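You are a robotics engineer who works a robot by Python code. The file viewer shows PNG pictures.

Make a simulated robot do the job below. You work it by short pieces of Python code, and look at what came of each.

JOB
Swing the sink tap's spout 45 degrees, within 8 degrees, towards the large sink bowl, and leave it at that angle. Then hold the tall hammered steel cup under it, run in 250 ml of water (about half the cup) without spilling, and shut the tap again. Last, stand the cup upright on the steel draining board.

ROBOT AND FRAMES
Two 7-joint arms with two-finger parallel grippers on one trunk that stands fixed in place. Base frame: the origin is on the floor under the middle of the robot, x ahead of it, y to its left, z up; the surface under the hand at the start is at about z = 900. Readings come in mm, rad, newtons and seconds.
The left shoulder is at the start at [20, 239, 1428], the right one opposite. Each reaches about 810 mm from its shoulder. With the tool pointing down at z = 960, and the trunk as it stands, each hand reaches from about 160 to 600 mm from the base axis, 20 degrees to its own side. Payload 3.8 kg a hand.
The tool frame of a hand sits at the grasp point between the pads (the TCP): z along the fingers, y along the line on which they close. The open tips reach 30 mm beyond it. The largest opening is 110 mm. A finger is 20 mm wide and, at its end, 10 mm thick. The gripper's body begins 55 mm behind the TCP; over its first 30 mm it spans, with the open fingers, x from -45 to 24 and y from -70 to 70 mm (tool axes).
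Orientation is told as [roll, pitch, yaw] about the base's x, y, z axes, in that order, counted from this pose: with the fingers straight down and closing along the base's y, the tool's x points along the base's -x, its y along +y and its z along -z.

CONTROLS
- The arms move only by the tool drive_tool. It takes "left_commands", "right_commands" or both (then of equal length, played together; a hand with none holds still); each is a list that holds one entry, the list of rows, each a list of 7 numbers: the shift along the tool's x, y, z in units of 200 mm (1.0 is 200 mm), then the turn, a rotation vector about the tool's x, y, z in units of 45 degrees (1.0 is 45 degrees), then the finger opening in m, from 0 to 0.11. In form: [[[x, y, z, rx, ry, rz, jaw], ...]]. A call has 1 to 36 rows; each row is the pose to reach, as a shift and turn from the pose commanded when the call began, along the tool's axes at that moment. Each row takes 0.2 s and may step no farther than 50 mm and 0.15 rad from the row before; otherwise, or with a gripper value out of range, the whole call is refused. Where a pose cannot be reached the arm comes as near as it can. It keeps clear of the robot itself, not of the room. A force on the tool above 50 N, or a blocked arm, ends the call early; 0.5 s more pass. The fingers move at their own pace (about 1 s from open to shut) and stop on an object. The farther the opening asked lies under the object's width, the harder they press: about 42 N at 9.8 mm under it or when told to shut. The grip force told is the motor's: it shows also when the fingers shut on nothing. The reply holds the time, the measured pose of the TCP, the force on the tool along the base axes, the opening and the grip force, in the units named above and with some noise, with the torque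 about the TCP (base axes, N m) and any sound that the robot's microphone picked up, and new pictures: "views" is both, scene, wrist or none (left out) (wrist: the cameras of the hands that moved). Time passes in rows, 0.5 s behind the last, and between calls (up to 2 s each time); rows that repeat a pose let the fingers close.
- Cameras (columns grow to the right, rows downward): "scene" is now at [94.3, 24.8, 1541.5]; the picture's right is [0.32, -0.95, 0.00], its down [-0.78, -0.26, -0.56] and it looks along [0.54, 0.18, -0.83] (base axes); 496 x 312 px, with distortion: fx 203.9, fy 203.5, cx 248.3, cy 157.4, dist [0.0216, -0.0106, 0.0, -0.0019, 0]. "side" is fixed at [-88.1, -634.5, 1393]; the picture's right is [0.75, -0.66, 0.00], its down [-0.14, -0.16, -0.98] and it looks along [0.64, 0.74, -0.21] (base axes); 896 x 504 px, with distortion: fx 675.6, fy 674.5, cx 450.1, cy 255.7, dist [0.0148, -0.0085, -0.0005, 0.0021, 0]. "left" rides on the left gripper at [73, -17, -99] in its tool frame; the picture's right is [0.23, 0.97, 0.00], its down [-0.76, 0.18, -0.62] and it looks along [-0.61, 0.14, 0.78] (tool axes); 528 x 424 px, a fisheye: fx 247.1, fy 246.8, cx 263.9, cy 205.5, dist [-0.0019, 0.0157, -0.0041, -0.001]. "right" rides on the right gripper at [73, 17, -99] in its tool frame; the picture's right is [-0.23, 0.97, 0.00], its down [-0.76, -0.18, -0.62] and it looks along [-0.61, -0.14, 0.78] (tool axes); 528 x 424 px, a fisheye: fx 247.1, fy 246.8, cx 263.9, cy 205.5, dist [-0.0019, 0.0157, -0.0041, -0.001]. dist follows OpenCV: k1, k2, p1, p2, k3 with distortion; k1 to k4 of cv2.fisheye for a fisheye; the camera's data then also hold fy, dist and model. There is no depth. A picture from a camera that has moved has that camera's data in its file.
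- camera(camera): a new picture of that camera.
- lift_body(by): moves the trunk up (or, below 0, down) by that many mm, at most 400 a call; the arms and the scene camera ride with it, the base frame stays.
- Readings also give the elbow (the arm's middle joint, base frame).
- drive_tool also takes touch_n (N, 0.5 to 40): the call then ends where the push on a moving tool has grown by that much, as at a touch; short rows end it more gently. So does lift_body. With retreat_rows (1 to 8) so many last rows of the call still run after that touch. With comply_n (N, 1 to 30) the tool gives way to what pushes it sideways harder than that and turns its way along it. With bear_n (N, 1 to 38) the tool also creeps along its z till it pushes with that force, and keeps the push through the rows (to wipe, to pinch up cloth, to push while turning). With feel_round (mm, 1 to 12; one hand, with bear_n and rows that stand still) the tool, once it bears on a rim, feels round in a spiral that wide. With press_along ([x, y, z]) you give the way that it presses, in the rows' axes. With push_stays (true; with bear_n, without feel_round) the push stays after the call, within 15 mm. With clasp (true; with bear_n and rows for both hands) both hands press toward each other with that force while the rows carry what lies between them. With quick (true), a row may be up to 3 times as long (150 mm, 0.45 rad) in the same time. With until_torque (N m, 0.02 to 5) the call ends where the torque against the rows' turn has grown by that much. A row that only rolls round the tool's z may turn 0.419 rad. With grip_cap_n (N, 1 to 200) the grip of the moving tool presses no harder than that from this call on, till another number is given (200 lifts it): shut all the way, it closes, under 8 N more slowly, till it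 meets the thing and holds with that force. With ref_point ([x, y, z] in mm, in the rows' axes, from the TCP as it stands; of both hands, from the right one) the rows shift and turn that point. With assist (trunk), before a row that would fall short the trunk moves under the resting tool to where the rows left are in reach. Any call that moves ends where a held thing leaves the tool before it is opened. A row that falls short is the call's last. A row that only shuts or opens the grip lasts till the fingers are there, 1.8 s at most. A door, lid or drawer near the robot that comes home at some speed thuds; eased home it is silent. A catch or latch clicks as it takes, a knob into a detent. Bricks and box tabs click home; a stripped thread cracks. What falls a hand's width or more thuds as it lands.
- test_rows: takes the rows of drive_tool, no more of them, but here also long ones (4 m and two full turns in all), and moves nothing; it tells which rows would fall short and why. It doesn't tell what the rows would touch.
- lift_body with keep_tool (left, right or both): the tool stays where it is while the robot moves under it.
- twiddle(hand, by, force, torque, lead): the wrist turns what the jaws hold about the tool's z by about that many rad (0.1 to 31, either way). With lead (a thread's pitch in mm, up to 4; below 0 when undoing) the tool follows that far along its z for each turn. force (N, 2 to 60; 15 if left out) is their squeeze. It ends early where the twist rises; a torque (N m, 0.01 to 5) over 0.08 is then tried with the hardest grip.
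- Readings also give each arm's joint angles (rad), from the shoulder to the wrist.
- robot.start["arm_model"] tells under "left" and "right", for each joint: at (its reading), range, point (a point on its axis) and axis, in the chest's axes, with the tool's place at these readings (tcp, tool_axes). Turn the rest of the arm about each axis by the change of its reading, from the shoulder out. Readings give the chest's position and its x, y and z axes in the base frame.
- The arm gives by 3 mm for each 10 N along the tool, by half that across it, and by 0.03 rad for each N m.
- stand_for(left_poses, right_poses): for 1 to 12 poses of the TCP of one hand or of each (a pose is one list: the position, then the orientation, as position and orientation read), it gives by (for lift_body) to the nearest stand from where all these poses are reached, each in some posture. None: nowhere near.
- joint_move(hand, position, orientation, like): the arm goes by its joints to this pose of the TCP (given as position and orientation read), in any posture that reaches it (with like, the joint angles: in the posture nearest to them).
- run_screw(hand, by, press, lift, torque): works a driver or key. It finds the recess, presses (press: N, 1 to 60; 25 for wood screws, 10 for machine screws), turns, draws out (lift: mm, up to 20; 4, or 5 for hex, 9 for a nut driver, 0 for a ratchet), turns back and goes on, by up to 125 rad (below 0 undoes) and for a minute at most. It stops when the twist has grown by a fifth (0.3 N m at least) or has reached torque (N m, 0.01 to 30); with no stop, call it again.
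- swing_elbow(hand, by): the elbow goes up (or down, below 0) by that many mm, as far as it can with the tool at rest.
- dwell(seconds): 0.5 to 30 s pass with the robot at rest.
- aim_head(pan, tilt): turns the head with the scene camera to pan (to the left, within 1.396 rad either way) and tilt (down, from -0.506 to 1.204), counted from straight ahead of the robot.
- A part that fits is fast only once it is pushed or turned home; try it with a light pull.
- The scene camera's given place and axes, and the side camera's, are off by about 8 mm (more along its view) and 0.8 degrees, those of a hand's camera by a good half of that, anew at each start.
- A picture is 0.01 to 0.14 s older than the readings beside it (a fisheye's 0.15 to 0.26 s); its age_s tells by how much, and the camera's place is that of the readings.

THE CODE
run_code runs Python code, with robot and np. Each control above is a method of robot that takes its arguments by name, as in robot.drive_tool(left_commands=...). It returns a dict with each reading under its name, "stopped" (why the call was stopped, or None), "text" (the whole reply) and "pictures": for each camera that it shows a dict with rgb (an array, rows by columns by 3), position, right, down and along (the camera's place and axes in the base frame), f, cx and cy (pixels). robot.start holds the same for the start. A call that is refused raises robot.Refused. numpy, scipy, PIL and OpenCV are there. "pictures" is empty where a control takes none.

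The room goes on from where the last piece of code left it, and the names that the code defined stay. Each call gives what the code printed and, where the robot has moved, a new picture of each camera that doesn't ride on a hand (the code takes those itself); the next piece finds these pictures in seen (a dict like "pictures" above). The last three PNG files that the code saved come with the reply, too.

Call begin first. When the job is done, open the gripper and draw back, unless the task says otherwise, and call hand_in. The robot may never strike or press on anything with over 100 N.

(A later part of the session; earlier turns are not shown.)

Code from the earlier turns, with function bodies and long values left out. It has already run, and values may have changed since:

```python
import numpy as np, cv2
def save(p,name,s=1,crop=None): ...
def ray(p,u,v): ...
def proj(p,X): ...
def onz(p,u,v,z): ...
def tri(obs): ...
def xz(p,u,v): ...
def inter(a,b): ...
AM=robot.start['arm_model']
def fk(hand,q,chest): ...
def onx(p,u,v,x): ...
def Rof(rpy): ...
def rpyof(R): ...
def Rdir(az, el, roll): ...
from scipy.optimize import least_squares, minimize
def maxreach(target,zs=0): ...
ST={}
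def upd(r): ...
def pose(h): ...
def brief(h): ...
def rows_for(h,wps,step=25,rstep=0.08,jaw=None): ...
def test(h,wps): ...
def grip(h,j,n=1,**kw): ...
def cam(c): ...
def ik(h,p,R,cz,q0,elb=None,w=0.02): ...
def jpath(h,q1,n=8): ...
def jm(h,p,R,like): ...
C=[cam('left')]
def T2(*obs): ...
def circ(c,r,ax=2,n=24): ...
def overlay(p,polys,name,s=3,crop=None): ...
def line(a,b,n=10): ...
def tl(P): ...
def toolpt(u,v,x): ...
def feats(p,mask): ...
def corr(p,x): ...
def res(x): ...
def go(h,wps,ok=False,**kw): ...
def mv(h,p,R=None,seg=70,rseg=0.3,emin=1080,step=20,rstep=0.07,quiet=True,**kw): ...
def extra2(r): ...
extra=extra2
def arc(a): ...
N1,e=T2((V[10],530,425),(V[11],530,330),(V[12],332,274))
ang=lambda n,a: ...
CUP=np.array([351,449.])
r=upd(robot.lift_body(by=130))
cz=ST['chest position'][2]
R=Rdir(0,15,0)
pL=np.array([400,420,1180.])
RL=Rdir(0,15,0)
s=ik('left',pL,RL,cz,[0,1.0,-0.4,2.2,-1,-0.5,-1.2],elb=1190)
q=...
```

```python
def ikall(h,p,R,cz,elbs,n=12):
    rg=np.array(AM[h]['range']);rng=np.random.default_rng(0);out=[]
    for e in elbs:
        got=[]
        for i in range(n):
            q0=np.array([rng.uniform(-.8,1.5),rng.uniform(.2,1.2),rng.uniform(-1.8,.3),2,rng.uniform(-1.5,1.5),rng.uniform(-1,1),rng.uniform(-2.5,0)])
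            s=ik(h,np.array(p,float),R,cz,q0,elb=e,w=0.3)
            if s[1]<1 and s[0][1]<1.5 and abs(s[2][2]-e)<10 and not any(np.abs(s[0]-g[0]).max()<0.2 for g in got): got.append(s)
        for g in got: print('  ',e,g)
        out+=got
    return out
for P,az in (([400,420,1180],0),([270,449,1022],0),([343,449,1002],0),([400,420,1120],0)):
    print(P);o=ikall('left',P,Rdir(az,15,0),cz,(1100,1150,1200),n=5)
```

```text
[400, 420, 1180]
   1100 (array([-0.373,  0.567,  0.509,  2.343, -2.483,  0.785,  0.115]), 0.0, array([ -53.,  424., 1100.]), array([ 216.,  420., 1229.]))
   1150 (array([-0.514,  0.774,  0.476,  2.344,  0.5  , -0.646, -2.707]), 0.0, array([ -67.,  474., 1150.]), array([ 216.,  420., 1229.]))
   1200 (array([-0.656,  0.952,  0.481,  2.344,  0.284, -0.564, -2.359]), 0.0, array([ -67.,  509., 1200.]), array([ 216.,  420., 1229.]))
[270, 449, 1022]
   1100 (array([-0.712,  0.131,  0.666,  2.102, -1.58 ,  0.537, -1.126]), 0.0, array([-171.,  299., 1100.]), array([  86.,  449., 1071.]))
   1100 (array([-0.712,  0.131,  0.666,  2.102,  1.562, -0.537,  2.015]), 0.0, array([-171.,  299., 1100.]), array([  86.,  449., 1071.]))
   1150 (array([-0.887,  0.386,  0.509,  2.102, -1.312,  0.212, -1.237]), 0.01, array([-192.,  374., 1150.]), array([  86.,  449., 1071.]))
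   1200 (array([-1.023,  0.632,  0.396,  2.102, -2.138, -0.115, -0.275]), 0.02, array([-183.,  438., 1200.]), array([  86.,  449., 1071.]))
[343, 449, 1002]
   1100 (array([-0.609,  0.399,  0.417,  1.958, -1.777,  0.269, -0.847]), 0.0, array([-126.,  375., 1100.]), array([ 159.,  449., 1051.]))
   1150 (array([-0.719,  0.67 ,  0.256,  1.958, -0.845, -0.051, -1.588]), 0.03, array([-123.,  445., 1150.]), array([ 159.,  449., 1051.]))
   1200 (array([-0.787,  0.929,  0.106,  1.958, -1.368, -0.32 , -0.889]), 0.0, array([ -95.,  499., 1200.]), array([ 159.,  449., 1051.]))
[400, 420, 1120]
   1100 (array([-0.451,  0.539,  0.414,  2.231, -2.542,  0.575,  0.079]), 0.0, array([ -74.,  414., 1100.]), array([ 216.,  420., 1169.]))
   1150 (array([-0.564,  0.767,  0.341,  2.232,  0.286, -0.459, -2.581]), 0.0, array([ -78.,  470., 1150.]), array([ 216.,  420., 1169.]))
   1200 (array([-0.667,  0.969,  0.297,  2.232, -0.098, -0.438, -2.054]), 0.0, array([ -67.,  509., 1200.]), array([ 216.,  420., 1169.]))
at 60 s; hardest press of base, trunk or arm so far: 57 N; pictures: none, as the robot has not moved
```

```python
pL=np.array([450,330,1270.]);RL=Rdir(-15,15,0)
o=ikall('left',pL,RL,cz,(1200,1260),n=6)
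for s in o:
    if abs(s[0][4])<2 and s[0][6]<0: print(s);jpath('left',s[0],10)
```

```text
1200 (array([-0.054,  1.056,  0.189,  2.361,  0.725, -0.802, -2.635]), 0.0, array([  40.,  522., 1200.]), array([ 273.,  378., 1319.]))
   1200 (array([-0.055,  1.056,  0.189,  2.361, -2.417,  0.802,  0.507]), 0.0, array([  40.,  522., 1200.]), array([ 273.,  378., 1319.]))
   1260 (array([-0.149,  1.266,  0.168,  2.361,  0.597, -0.661, -2.365]), 0.0, array([  34.,  548., 1260.]), array([ 273.,  377., 1319.]))
(array([-0.054,  1.056,  0.189,  2.361,  0.725, -0.802, -2.635]), 0.0, array([  40.,  522., 1200.]), array([ 273.,  378., 1319.]))
0.0 tip [ 361.  331. 1346.] cam [ 271.  331. 1496.] wr [ 361.  331. 1566.] elb [ 152.  516. 1458.]
0.1 tip [ 392.  305. 1317.] cam [ 294.  347. 1456.] wr [ 369.  316. 1536.] elb [ 172.  515. 1431.]
0.2 tip [ 418.  279. 1292.] cam [ 325.  360. 1417.] wr [ 372.  307. 1506.] elb [ 185.  514. 1400.]
0.3 tip [ 440.  256. 1273.] cam [ 362.  367. 1383.] wr [ 372.  303. 1477.] elb [ 191.  514. 1367.]
0.4 tip [ 458.  239. 1259.] cam [ 397.  369. 1360.] wr [ 368.  304. 1449.] elb [ 189.  514. 1332.]
0.5 tip [ 473.  230. 1251.] cam [ 426.  368. 1348.] wr [ 360.  310. 1422.] elb [ 180.  515. 1299.]
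0.6 tip [ 485.  232. 1248.] cam [ 442.  367. 1349.] wr [ 350.  320. 1397.] elb [ 164.  516. 1268.]
0.7 tip [ 492.  244. 1247.] cam [ 443.  369. 1359.] wr [ 335.  333. 1373.] elb [ 140.  517. 1241.]
0.8 tip [ 494.  265. 1250.] cam [ 428.  369. 1373.] wr [ 318.  348. 1352.] elb [ 111.  519. 1220.]
0.9 tip [ 490.  293. 1255.] cam [ 399.  365. 1385.] wr [ 297.  363. 1333.] elb [  77.  520. 1206.]
1.0 tip [ 479.  323. 1262.] cam [ 362.  354. 1388.] wr [ 274.  378. 1319.] elb [  41.  522. 1200.]
(array([-0.149,  1.266,  0.168,  2.361,  0.597, -0.661, -2.365]), 0.0, array([  34.,  548., 1260.]), array([ 273.,  377., 1319.]))
0.0 tip [ 361.  331. 1346.] cam [ 271.  331. 1496.] wr [ 361.  331. 1566.] elb [ 152.  516. 1458.]
0.1 tip [ 394.  311. 1313.] cam [ 293.  350. 1450.] wr [ 369.  324. 1531.] elb [ 167.  518. 1427.]
0.2 tip [ 422.  294. 1285.] cam [ 321.  369. 1407.] wr [ 373.  322. 1497.] elb [ 174.  521. 1395.]
0.3 tip [ 446.  281. 1263.] cam [ 352.  384. 1369.] wr [ 371.  324. 1465.] elb [ 174.  524. 1362.]
0.4 tip [ 466.  275. 1248.] cam [ 383.  395. 1343.] wr [ 365.  330. 1435.] elb [ 166.  527. 1332.]
0.5 tip [ 482.  276. 1238.] cam [ 408.  405. 1331.] wr [ 356.  338. 1407.] elb [ 151.  531. 1306.]
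0.6 tip [ 493.  284. 1234.] cam [ 424.  411. 1333.] wr [ 343.  347. 1383.] elb [ 132.  534. 1284.]
0.7 tip [ 498.  295. 1235.] cam [ 427.  411. 1346.] wr [ 328.  356. 1361.] elb [ 109.  538. 1268.]
0.8 tip [ 497.  308. 1241.] cam [ 416.  403. 1364.] wr [ 311.  365. 1344.] elb [  84.  541. 1259.]
0.9 tip [ 491.  319. 1250.] cam [ 394.  384. 1381.] wr [ 293.  372. 1330.] elb [  59.  545. 1257.]
1.0 tip [ 479.  323. 1262.] cam [ 362.  354. 1388.] wr [ 274.  378. 1319.] elb [  36.  548. 1260.]
at 60 s; hardest press of base, trunk or arm so far: 57 N; pictures: none, as the robot has not moved
```

```python
jm('left',pL,RL,[-0.149,1.266,0.168,2.361,0.597,-0.661,-2.365])
mv('left',[370,440,1170],Rdir(-5,15,0),emin=1130)
r=upd(robot.aim_head(pan=0.85,tilt=0.75));save(r['pictures']['scene'],'c.png',2)
mv('left',[300,449,1130],Rdir(0,15,0),emin=1130)
upd(robot.dwell(seconds=0.5));C.append(cam('left'));save(C[1],'a.png',2)
```

```text
left t 64.9 p [ 449.3  329.8 1270.9] az/el [-15.   15.1] x [ 0.25 -0.06  0.97] F [-1.1, 0.6, -0.4] M [-0.01, 0.02, 0.01] gap 109.9 gf 0.0 elb [35.6, 556.9, 1296.0] q [-0.255, 1.382, 0.206, 2.367, 0.476, -0.597, -2.169] chest 1355.2 STOP None
   [424.4, 367.2, 1236.6] elb [-16.0, 543.2, 1252.5] F [0.3, 0.4, 0.5]
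   [395.8, 403.2, 1203.3] elb [-68.5, 524.1, 1233.8] F [-0.8, -0.3, -0.6]
left t 68.2 p [ 369.4  441.2 1170.4] az/el [-5.  15.1] x [ 0.26 -0.02  0.97] F [-0.4, -0.2, 0.2] M [-0.01, -0.01, 0.0] gap 109.9 gf 0.1 elb [-108.2, 509.0, 1229.4] q [-0.923, 0.929, 0.684, 2.309, 0.517, -0.325, -2.559] chest 1357.0 STOP None
   [334.9, 443.5, 1151.7] elb [-147.8, 484.8, 1223.5] F [-0.3, 0.2, 0.4]
left t 71.9 p [ 299.8  448.3 1128.2] az/el [ 0.1 14.8] x [ 0.26 -0.    0.97] F [0.1, -0.1, -0.2] M [-0.01, 0.01, 0.0] gap 109.9 gf 0.1 elb [-180.3, 452.3, 1220.2] q [-1.068, 0.674, 0.675, 2.361, 0.389, -0.206, -2.616] chest 1357.0 STOP None
at 72 s; hardest press of base, trunk or arm so far: 57 N; pictures: scene, side, c.png, a.png
```

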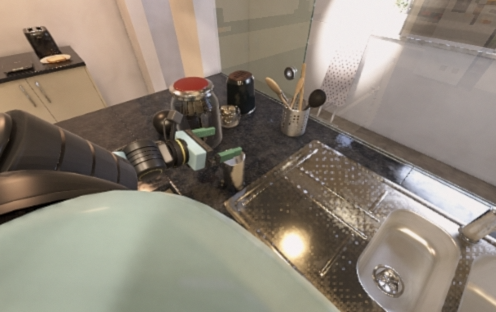

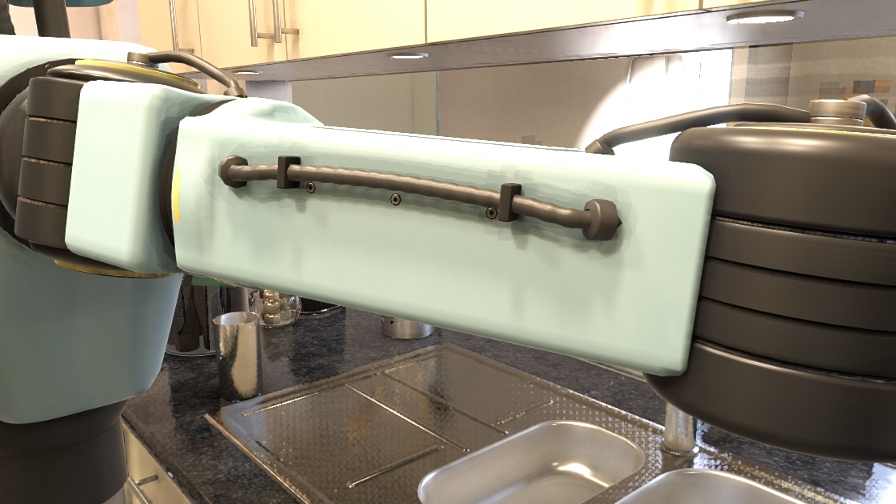

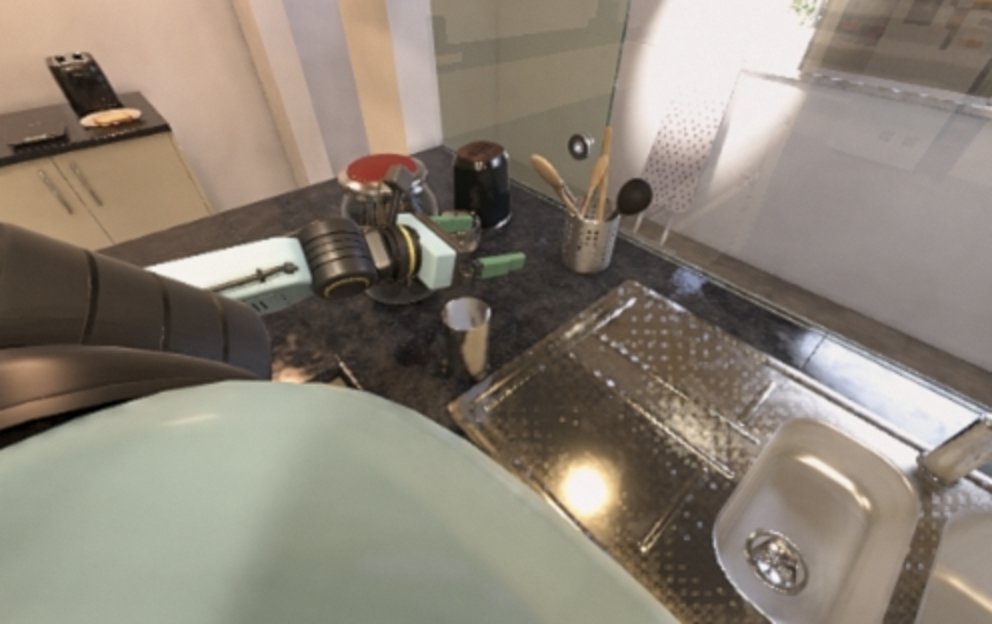

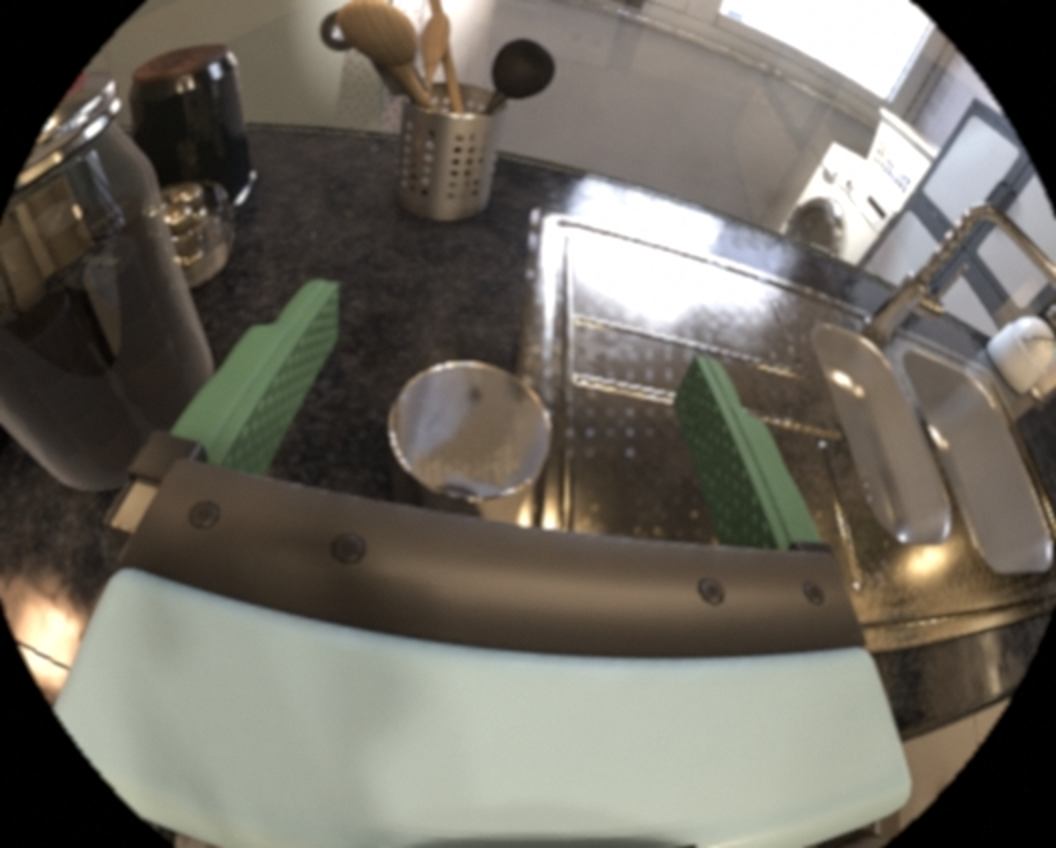

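```python
mv('left',[270,452,1075],Rdir(0,15,0),emin=1120)
mv('left',[270,452,1020],Rdir(0,15,0),emin=1120)
upd(robot.dwell(seconds=0.5));C.append(cam('left'));save(C[2],'a.png',2)
rim={0:[(652,232),(760,232),(706,180),(706,286)],1:[(390,428),(550,432),(470,361),(475,497)]}
def fitrim(rim,x0=(351,449,1040,38)):
    def f(x):
        e=[]
        for i,L in rim.items():
            for u,v in L:
                P=onz(C[i],(u+.5)/2-.5,(v+.5)/2-.5,x[2]);e.append(np.linalg.norm(P[:2]-x[:2])-x[3])
        return e
    r=least_squares(f,x0);print(r.x,r.fun);return r.x
cup=fitrim(rim)
overlay(C[2],[circ(cup[:3],cup[3]),circ([*cup[:2],900],33)],'b.png',2)
```

```text
left t 73.7 p [ 270.5  452.4 1075.8] az/el [ 0.1 14.9] x [ 0.26 -0.    0.97] F [-0.1, -0.8, -0.7] M [-0.01, -0.01, 0.0] gap 109.9 gf 0.0 elb [-200.5, 432.5, 1216.3] q [-1.094, 0.593, 0.564, 2.251, 0.305, -0.024, -2.655] chest 1357.0 STOP None
left t 74.7 p [ 268.6  450.8 1019. ] az/el [-0.3 14.9] x [0.26 0.01 0.97] F [0.6, -0.5, -0.4] M [-0.01, -0.04, 0.0] gap 109.9 gf 0.1 elb [-185.1, 419.8, 1187.6] q [-0.988, 0.565, 0.422, 2.087, 0.236, 0.082, -2.677] chest 1357.0 STOP None
[ 356.033  456.067 1029.647   39.17 ] [ 2.258 -0.462  3.092 -3.121  1.296 -2.793  2.817 -3.087]
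at 75 s; hardest press of base, trunk or arm so far: 57 N; pictures: scene, side, a.png, b.png
```

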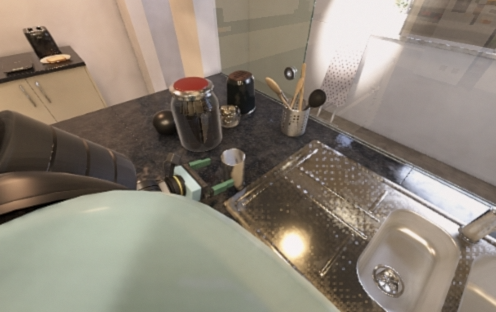

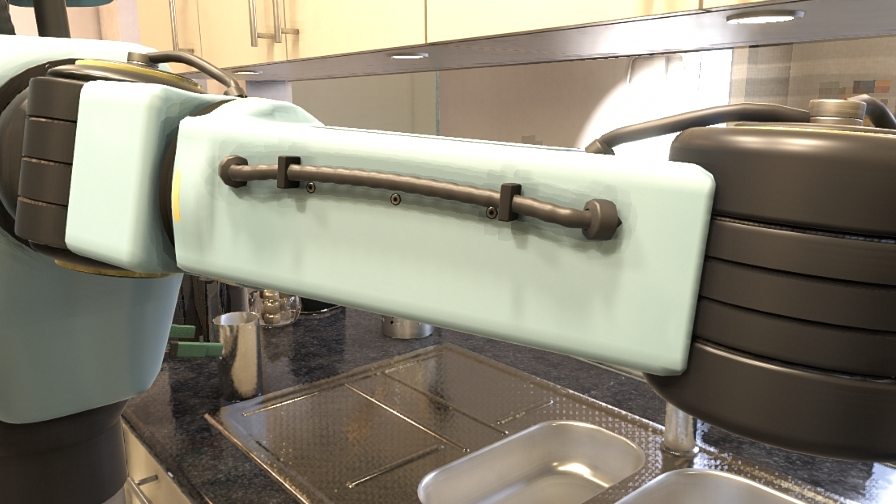

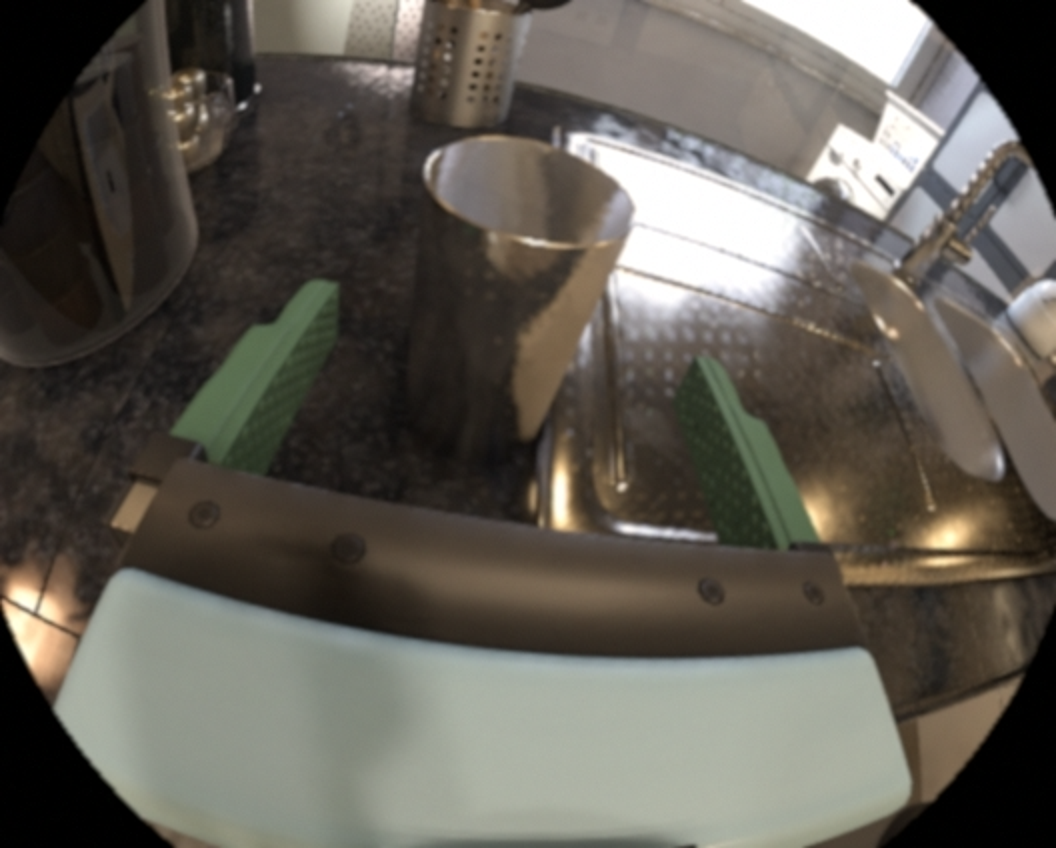

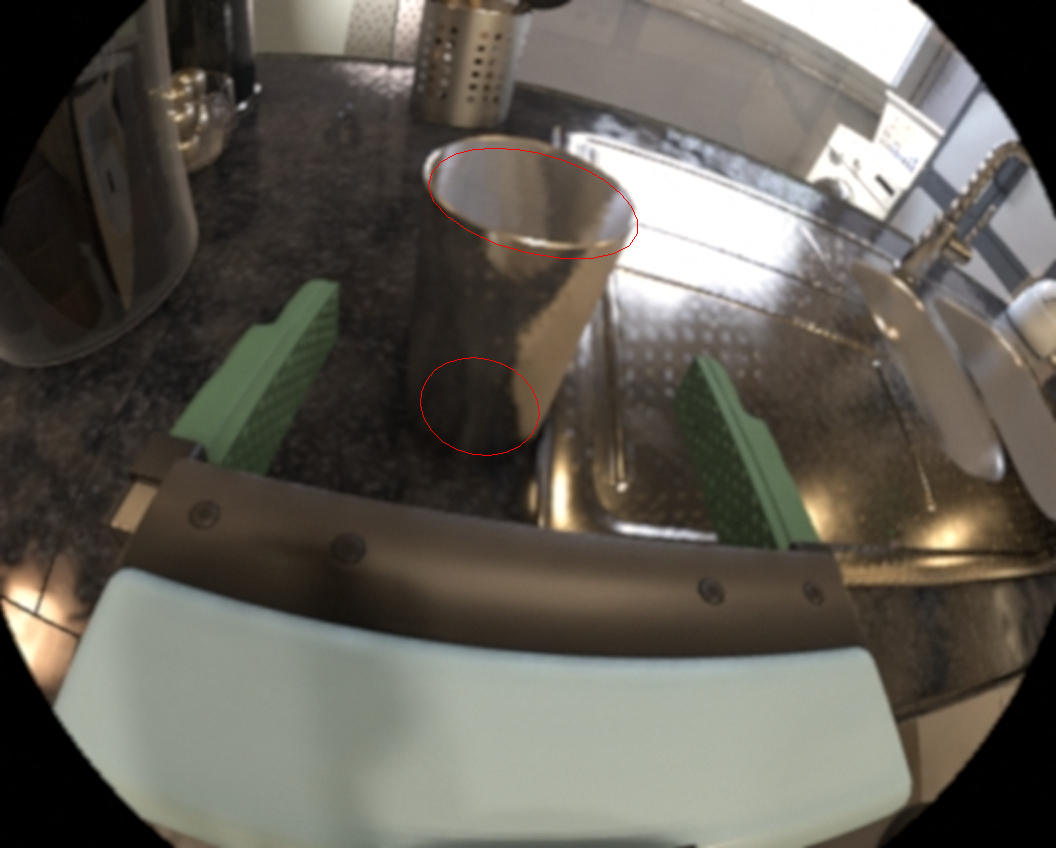

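```python
rim[2]=[(425,172),(495,136),(590,165),(633,218),(570,246),(490,233)]
cup=fitrim(rim);cup=fitrim({1:rim[1],2:rim[2]})
for i in range(3): r=upd(robot.dwell(seconds=3));print(r['left_contact_force'],r['left_moment'])
print(r['text'])
Rg_=Rdir(0,15,0)
mv('left',[305,cup[1],1006],Rg_,emin=1120,step=10,touch_n=4)
mv('left',[cup[0]-6,cup[1],996],Rg_,emin=1120,step=10,touch_n=4)
upd(robot.dwell(seconds=0.5));C.append(cam('left'));save(C[3],'a.png',2)
```

```text
[ 354.635  456.834 1034.047   38.673] [ 4.974 -3.16   3.837 -3.505  0.688 -2.756  0.679 -1.756  0.984  3.822 -1.472 -2.283 -1.302  1.25 ]
[ 355.258  459.077 1034.204   38.52 ] [-1.15  -0.469 -0.3   -0.577 -0.934  2.069 -0.826  0.151  0.429  1.607]
[-1.2, 1.4, -0.5] [0.04, 0.03, 0.02]
[-0.2, 0.6, 0.5] [-0.01, 0.03, 0.03]
[0.7, 0.6, -0.6] [-0.05, 0.02, -0.03]
time_s: 84.2
left_position: [268.6, 450.8, 1019.3]
left_orientation: [0.031, 1.311, -3.11]
left_contact_force: [0.7, 0.6, -0.6]
left_mean force: [-0.05, 0.0, -0.05]
left_moment: [-0.05, 0.02, -0.03]
left_finger_gap: 109.9
left_grip_force: 0.1
left_joint angles: [-0.99, 0.565, 0.422, 2.089, 0.236, 0.08, -2.676]
left_elbow: [-185.1, 419.8, 1187.6]
right_position: [570.8, -409.1, 1270.3]
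right_orientation: [0.014, 1.394, -2.337]
right_contact_force: [0.5, -0.8, -0.4]
right_mean force: [0.05, 0.14, 0.1]
right_moment: [-0.03, -0.01, 0.01]
right_finger_gap: 59.6
right_grip_force: 0.0
right_joint angles: [1.363, 1.271, -1.457, 1.356, -0.201, 0.703, -1.513]
right_elbow: [140.4, -535.2, 1332.2]
trunk travel left (down, up): [-453.0, 117.0]
chest position: [0.3, 0.1, 1357.0]
chest axes: [[1.0, 0.0, 0.0], [0.0, 1.0, 0.0], [0.0, 0.0, 1.0]]
head pan, tilt: [0.85, 0.75]
hardest press of base, trunk or arm so far: 57 N
stops so far: 2
left t 86.2 p [ 306.3  461.  1006.4] az/el [-0.4 15.3] x [0.26 0.   0.96] F [-1.4, -0.2, 0.5] M [0.0, 0.02, -0.01] gap 109.9 gf 0.0 elb [-155.9, 437.5, 1167.1] q [-0.857, 0.632, 0.36, 1.995, 0.225, 0.049, -2.653] chest 1357.0 STOP None
left t 88.4 p [348.5 458.4 997.1] az/el [ 0.2 14.9] x [ 0.26 -0.    0.97] F [-0.2, -0.1, 0.5] M [0.02, -0.01, 0.02] gap 109.9 gf 0.0 elb [-117.8, 438.9, 1140.9] q [-0.684, 0.648, 0.269, 1.911, 0.195, -0.009, -2.648] chest 1357.0 STOP None
at 89 s; hardest press of base, trunk or arm so far: 57 N; pictures: scene, side, a.png
```

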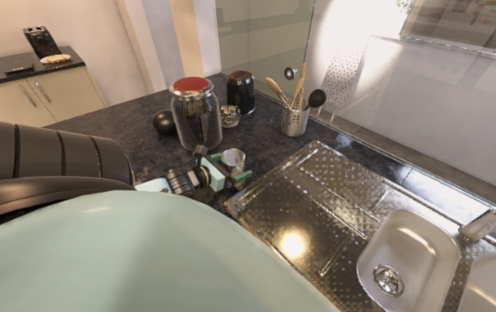

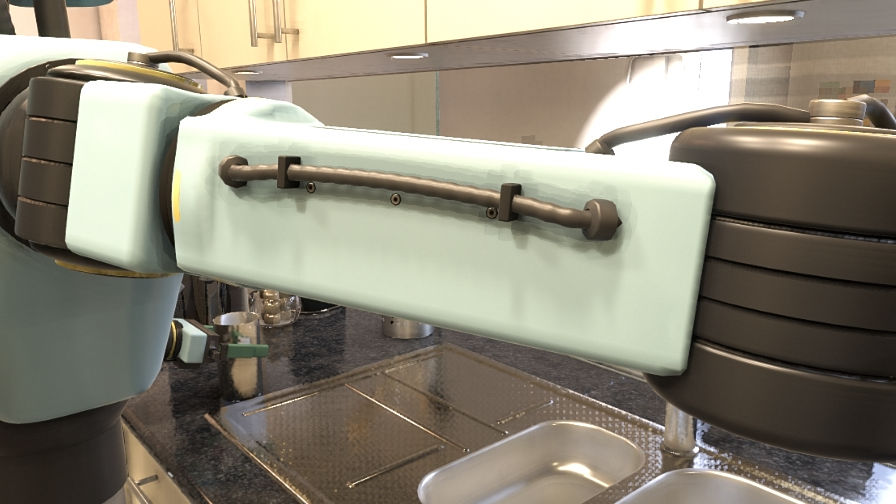

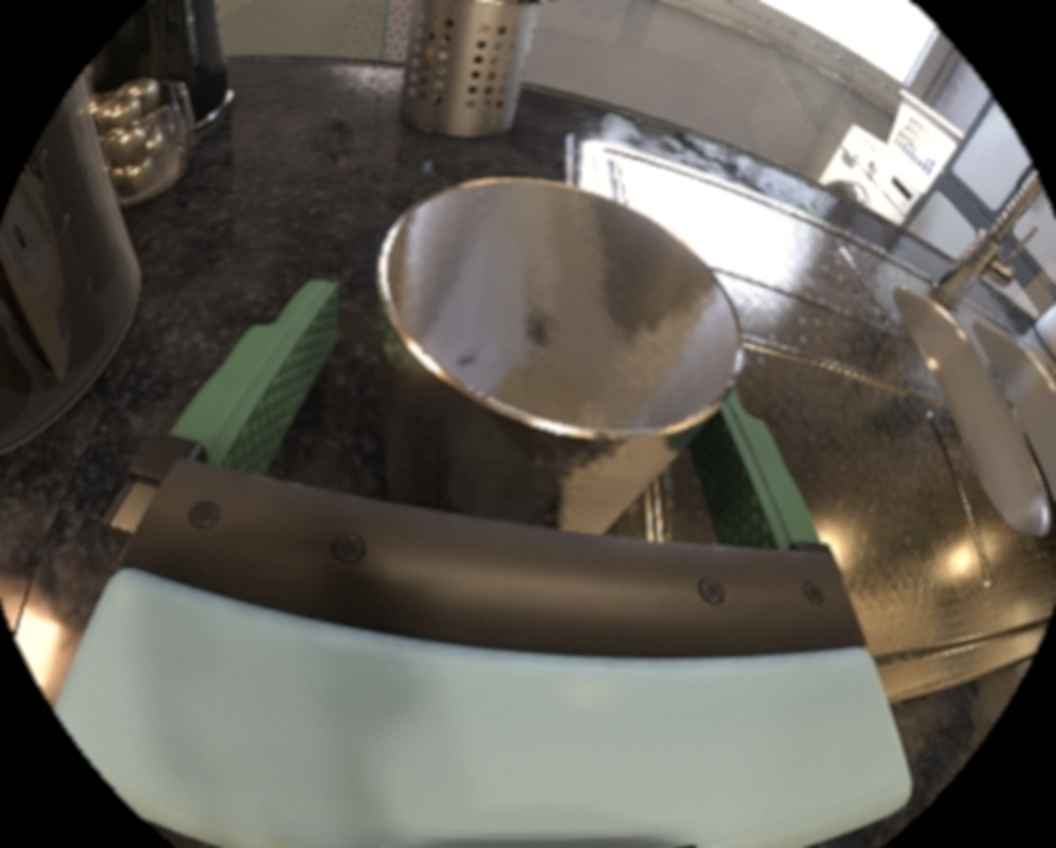

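```python
rim[3]=[(382,275),(420,205),(500,180),(620,205),(720,280),(742,350),(690,425),(600,435),(500,408),(420,352)]
cup=fitrim({1:rim[1],2:rim[2],3:rim[3]});cup3=fitrim({2:rim[2],3:rim[3]})
pT,RT=pose('left');polys=[]
for sg in(1,-1):
    polys+=[tl([[10,55*sg,30],[-10,55*sg,30],[-10,65*sg,30],[10,65*sg,30],[10,55*sg,30]]),tl(line([10,55*sg,30],[10,55*sg,-55])),tl(line([-10,55*sg,30],[-10,55*sg,-55]))]
overlay(C[3],polys+[circ(cup3[:3],cup3[3])],'a.png',2)
```

```text
[ 352.566  458.807 1034.675   38.075] [-1.124 -0.148  2.432 -2.604 -0.717  4.004  0.6   -0.231 -1.095  0.214 -0.247 -1.728 -1.898 -2.755 -0.527 -0.175  1.736  1.772  1.597  0.892]
[ 345.35   459.727 1038.753   35.631] [-0.421  3.38   0.675  0.862  0.439  1.443 -0.691 -1.093 -0.667 -1.621 -0.639 -1.181 -0.043 -0.067 -0.052 -0.325]
at 89 s; hardest press of base, trunk or arm so far: 57 N; pictures: a.png
```

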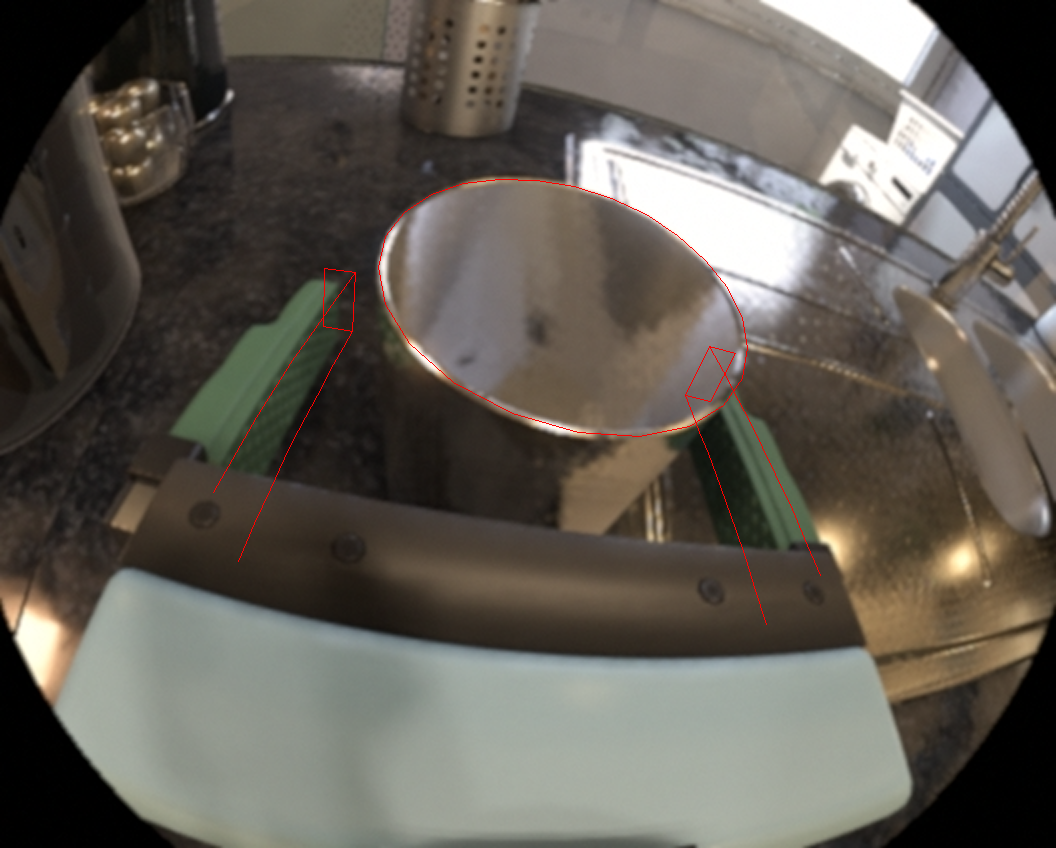

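```python
mv('left',[346,456.5,997],Rg_,emin=1100,step=5)
grip('left',0.088,n=2,grip_cap_n=10)
grip('left',0.0,grip_cap_n=10)
grip('left',0.0,n=3,grip_cap_n=30)
GRASP=pose('left')
C.append(cam('left'));save(C[4],'a.png',2)
assert 60<ST['left_finger_gap']<82
mv('left',GRASP[0]+[0,0,50],Rg_,emin=1100,step=10)
def weigh(s=4):
    r=upd(robot.dwell(seconds=s));print('t',r['time_s'],'meanF L',r['left_mean force'],'R',r['right_mean force'],'M',r['left_moment']);extra(r);return -r['left_mean force'][2]
weigh(5)
C.append(cam('left'));save(C[5],'b.png',2)
```

```text
left t 89.6 p [346.1 457.2 995.3] az/el [ 0.3 15.1] x [ 0.26 -0.    0.97] F [0.3, 0.2, 0.6] M [-0.02, -0.01, 0.01] gap 109.9 gf 0.0 elb [-120.7, 434.3, 1140.4] q [-0.691, 0.639, 0.271, 1.916, 0.19, -0.007, -2.649] chest 1357.0 STOP None
left t 91.1 p [346.  457.1 995.3] az/el [ 0.2 15.1] x [ 0.26 -0.    0.97] F [-1.0, -1.1, 0.4] M [0.0, -0.03, -0.03] gap 88.6 gf 0.1 elb [-120.7, 434.3, 1140.4] q [-0.691, 0.639, 0.271, 1.916, 0.19, -0.007, -2.649] chest 1357.0 STOP None
left t 92.5 p [346.  456.9 995.4] az/el [ 0.2 15. ] x [ 0.26 -0.    0.97] F [-0.4, -0.3, 0.1] M [0.05, -0.01, -0.03] gap 74.2 gf 11.8 elb [-120.7, 434.3, 1140.4] q [-0.691, 0.637, 0.271, 1.918, 0.188, -0.007, -2.649] chest 1357.0 STOP None
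left t 93.2 p [345.8 457.  995.5] az/el [ 0.2 14.5] x [ 0.25 -0.    0.97] F [-1.3, 1.4, 1.8] M [0.11, 0.11, 0.0] gap 74.3 gf 27.8 elb [-120.7, 434.3, 1140.4] q [-0.691, 0.635, 0.271, 1.916, 0.188, -0.002, -2.649] chest 1357.0 STOP None
left t 94.6 p [ 347.5  455.8 1045.7] az/el [ 0.1 15.1] x [0.26 0.   0.97] F [-0.4, -0.3, -2.0] M [0.0, 0.03, -0.02] gap 74.3 gf 28.1 elb [-125.3, 451.6, 1166.2] q [-0.771, 0.695, 0.372, 2.068, 0.216, -0.117, -2.581] chest 1357.0 STOP None
t 99.6 meanF L [0.12, -0.04, -1.59] R [-0.08, -0.07, 0.04] M [0.0, -0.01, -0.02]
at 100 s; hardest press of base, trunk or arm so far: 57 N; pictures: scene, side, a.png, b.png
```

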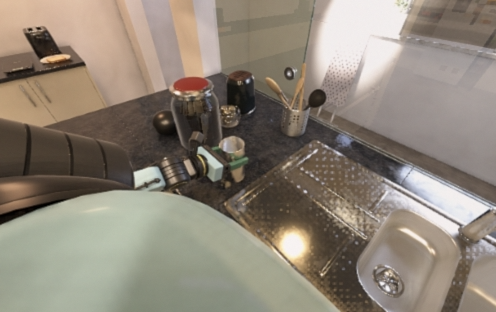

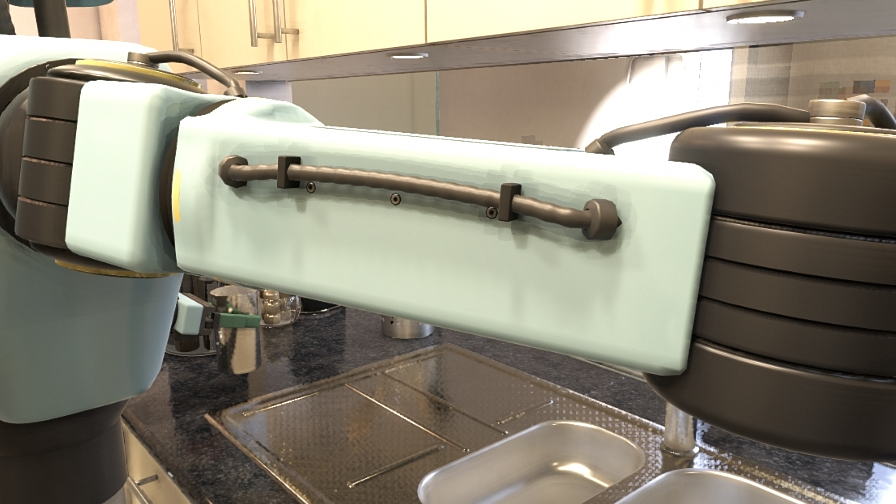

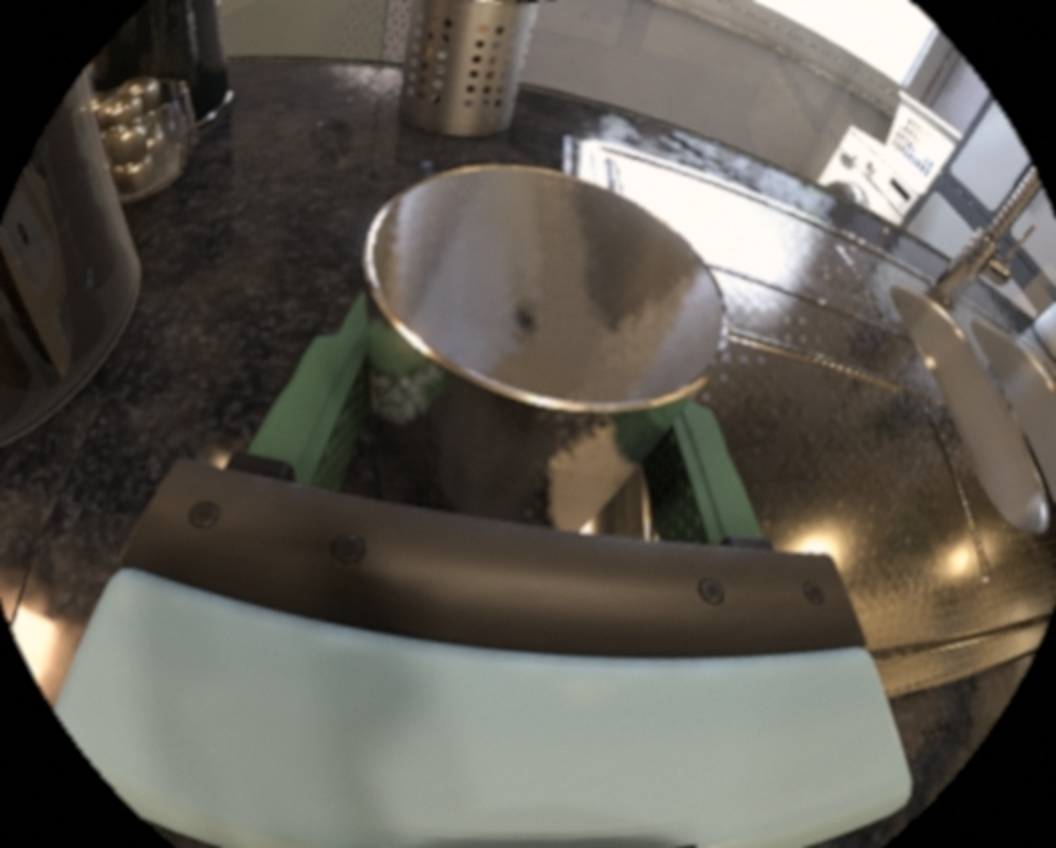

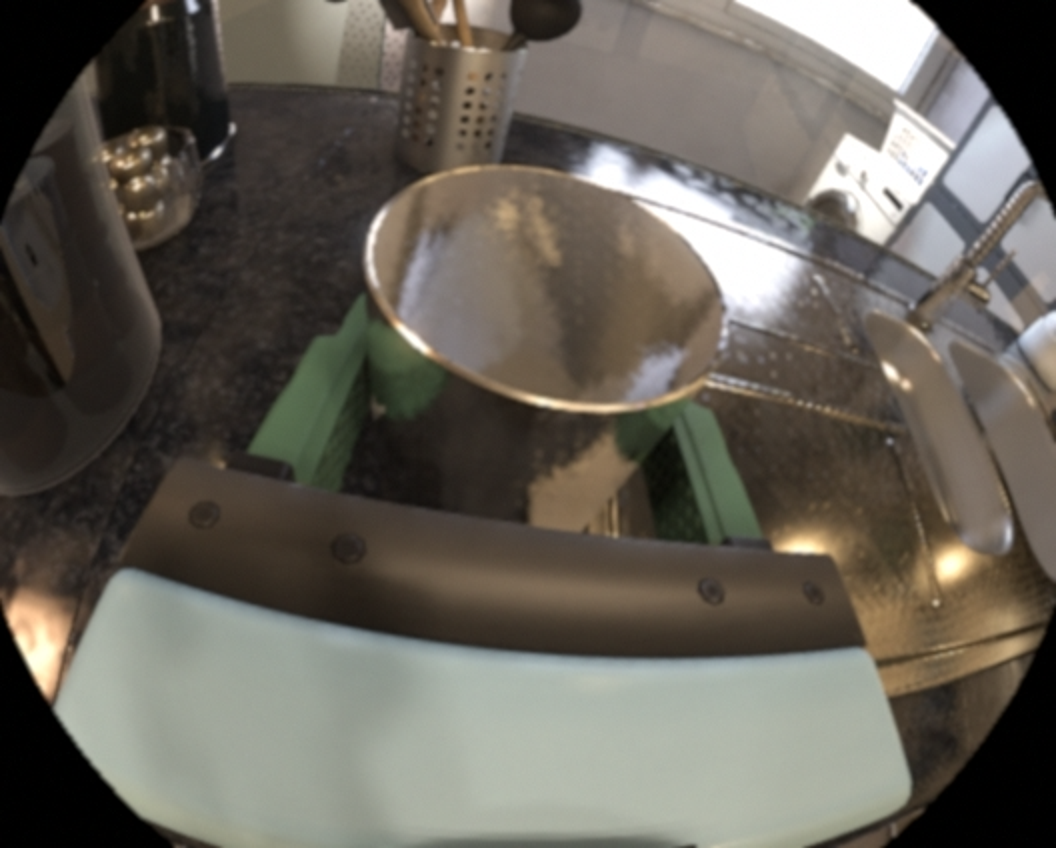

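```python
mv('left',[400,420,1090],Rdir(-5,15,0),emin=1130)
mv('left',[500,200,1090],Rdir(-25,15,0),emin=1130)
mv('left',[540,20,1080],Rdir(-38,15,0),emin=1130)
r=upd(robot.aim_head(pan=-0.3,tilt=0.55))
```

```text
[372.5, 438.8, 1067.3] elb [-100.5, 472.8, 1168.8] F [-0.9, 0.5, -1.8]
left t 101.6 p [ 399.6  419.5 1090.7] az/el [-4.9 14.7] x [ 0.25 -0.02  0.97] F [-0.3, 0.6, -0.7] M [0.05, 0.01, -0.01] gap 74.3 gf 28.0 elb [-74.9, 487.2, 1169.6] q [-0.616, 0.845, 0.284, 2.131, 0.246, -0.267, -2.522] chest 1357.0 STOP None
   [424.8, 365.0, 1092.6] elb [-41.0, 485.8, 1155.4] F [0.2, -0.3, -1.9]
   [450.8, 309.7, 1088.1] elb [0.1, 476.1, 1139.4] F [-0.9, 0.9, -2.2]
   [474.9, 254.5, 1090.6] elb [40.2, 462.3, 1120.9] F [-1.1, 0.1, -2.5]
  elbow up [69.0, 503.0, 1174.2]
left t 107.3 p [ 499.   199.7 1090.2] az/el [-25.  15.] x [ 0.24 -0.11  0.97] F [-0.7, 0.1, -1.7] M [0.03, 0.01, 0.0] gap 74.3 gf 28.3 elb [113.6, 480.0, 1162.3] q [0.365, 0.913, -0.805, 2.014, -0.105, -0.461, -2.101] chest 1357.1 STOP None
   [513.2, 139.5, 1087.5] elb [153.2, 452.4, 1151.0] F [0.1, -0.7, -2.1]
   [525.1, 80.3, 1083.2] elb [185.3, 414.2, 1140.4] F [-0.9, -0.4, -1.3]
left t 111.1 p [ 540.3   20.6 1079.2] az/el [-38.3  15.1] x [ 0.2  -0.16  0.97] F [0.4, 0.7, -2.1] M [0.01, 0.03, 0.0] gap 74.3 gf 27.3 elb [221.5, 375.9, 1142.4] q [0.709, 0.518, -1.133, 1.71, -0.007, -0.447, -2.248] chest 1357.1 STOP None
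at 113 s; hardest press of base, trunk or arm so far: 57 N; pictures: scene, side
```

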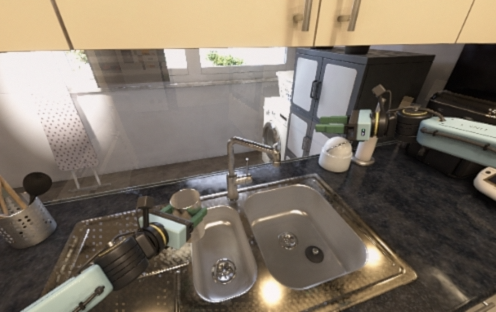

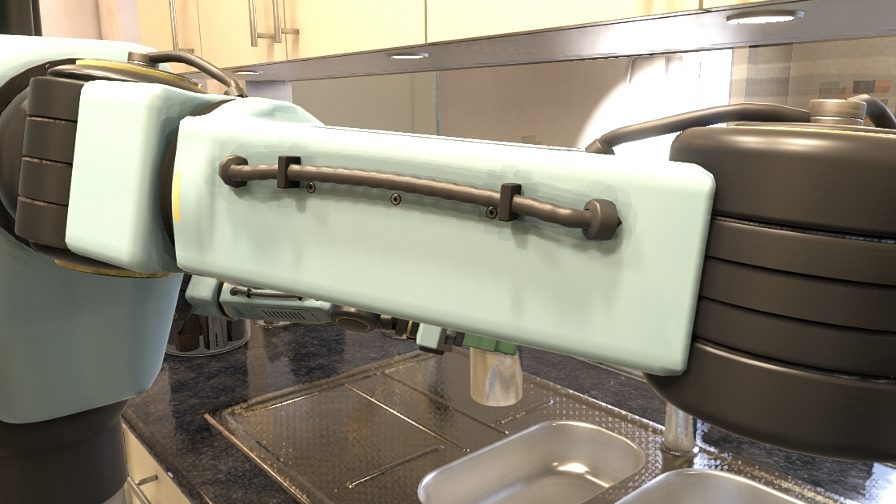

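```python
def elbup(h,z):
    if ST[h+'_elbow'][2]<z-15:
        r=upd(robot.swing_elbow(hand=h,by=float(z-ST[h+'_elbow'][2])));print('  elbow up',h,ST[h+'_elbow']);extra(r);assert not r['stopped']
for by,kt in((-75,'left'),(-75,'left'),(-70,'both')):
    elbup('left',1170)
    r=upd(robot.lift_body(by=by,keep_tool=kt));brief('left');brief('right');extra(r);assert not r['stopped']
r=upd(robot.aim_head(pan=-0.35,tilt=0.35));save(r['pictures']['scene'],'a.png',3)
```

```text
elbow up left [235.9, 382.9, 1161.1]
left t 115.4 p [ 540.1   20.8 1080.9] az/el [-38.2  15. ] x [ 0.2  -0.16  0.97] F [0.4, -0.5, -2.1] M [0.01, 0.04, 0.01] gap 74.3 gf 27.7 elb [260.2, 399.9, 1134.6] q [0.997, 0.611, -1.325, 1.859, 0.07, -0.588, -2.053] chest 1279.4 STOP None
right t 115.4 p [ 571.1 -409.4 1196. ] az/el [45.1 10.2] x [0.12 0.13 0.98] F [0.3, 0.1, 1.0] M [0.0, -0.05, 0.01] gap 59.6 gf 0.1 elb [140.7, -539.2, 1257.6] q [1.365, 1.269, -1.457, 1.356, -0.204, 0.702, -1.51] chest 1279.4 STOP None
  elbow up left [272.1, 405.1, 1164.3]
left t 118.0 p [ 541.    21.2 1082. ] az/el [-38.2  15. ] x [ 0.2  -0.16  0.97] F [-0.1, 0.0, -1.9] M [0.07, 0.01, -0.02] gap 74.3 gf 28.9 elb [285.4, 413.8, 1144.8] q [1.349, 0.656, -1.539, 1.948, 0.19, -0.656, -1.868] chest 1203.8 STOP None
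right t 118.0 p [ 571.5 -410.  1121.5] az/el [45.2 10.1] x [0.12 0.13 0.98] F [0.4, -0.7, -1.0] M [0.03, -0.01, -0.02] gap 59.6 gf 0.0 elb [141.8, -538.0, 1182.0] q [1.372, 1.269, -1.464, 1.354, -0.201, 0.703, -1.511] chest 1203.8 STOP None
  elbow up left [289.3, 412.1, 1172.3]
left t 120.7 p [ 541.    21.4 1082.9] az/el [-38.3  14.9] x [ 0.2  -0.16  0.97] F [1.3, 0.5, -1.6] M [-0.02, 0.02, 0.0] gap 74.3 gf 27.7 elb [293.1, 413.3, 1160.7] q [1.676, 0.66, -1.707, 1.977, 0.349, -0.651, -1.754] chest 1132.5 STOP None
right t 120.7 p [ 570.6 -410.1 1121.2] az/el [45.2 10.1] x [0.12 0.13 0.98] F [0.0, 0.4, 0.1] M [0.0, 0.0, -0.01] gap 59.6 gf 0.0 elb [138.4, -538.4, 1135.4] q [1.574, 1.281, -1.511, 1.37, -0.349, 0.738, -1.278] chest 1132.5 STOP None
at 122 s; hardest press of base, trunk or arm so far: 57 N; pictures: scene, side, a.png
```

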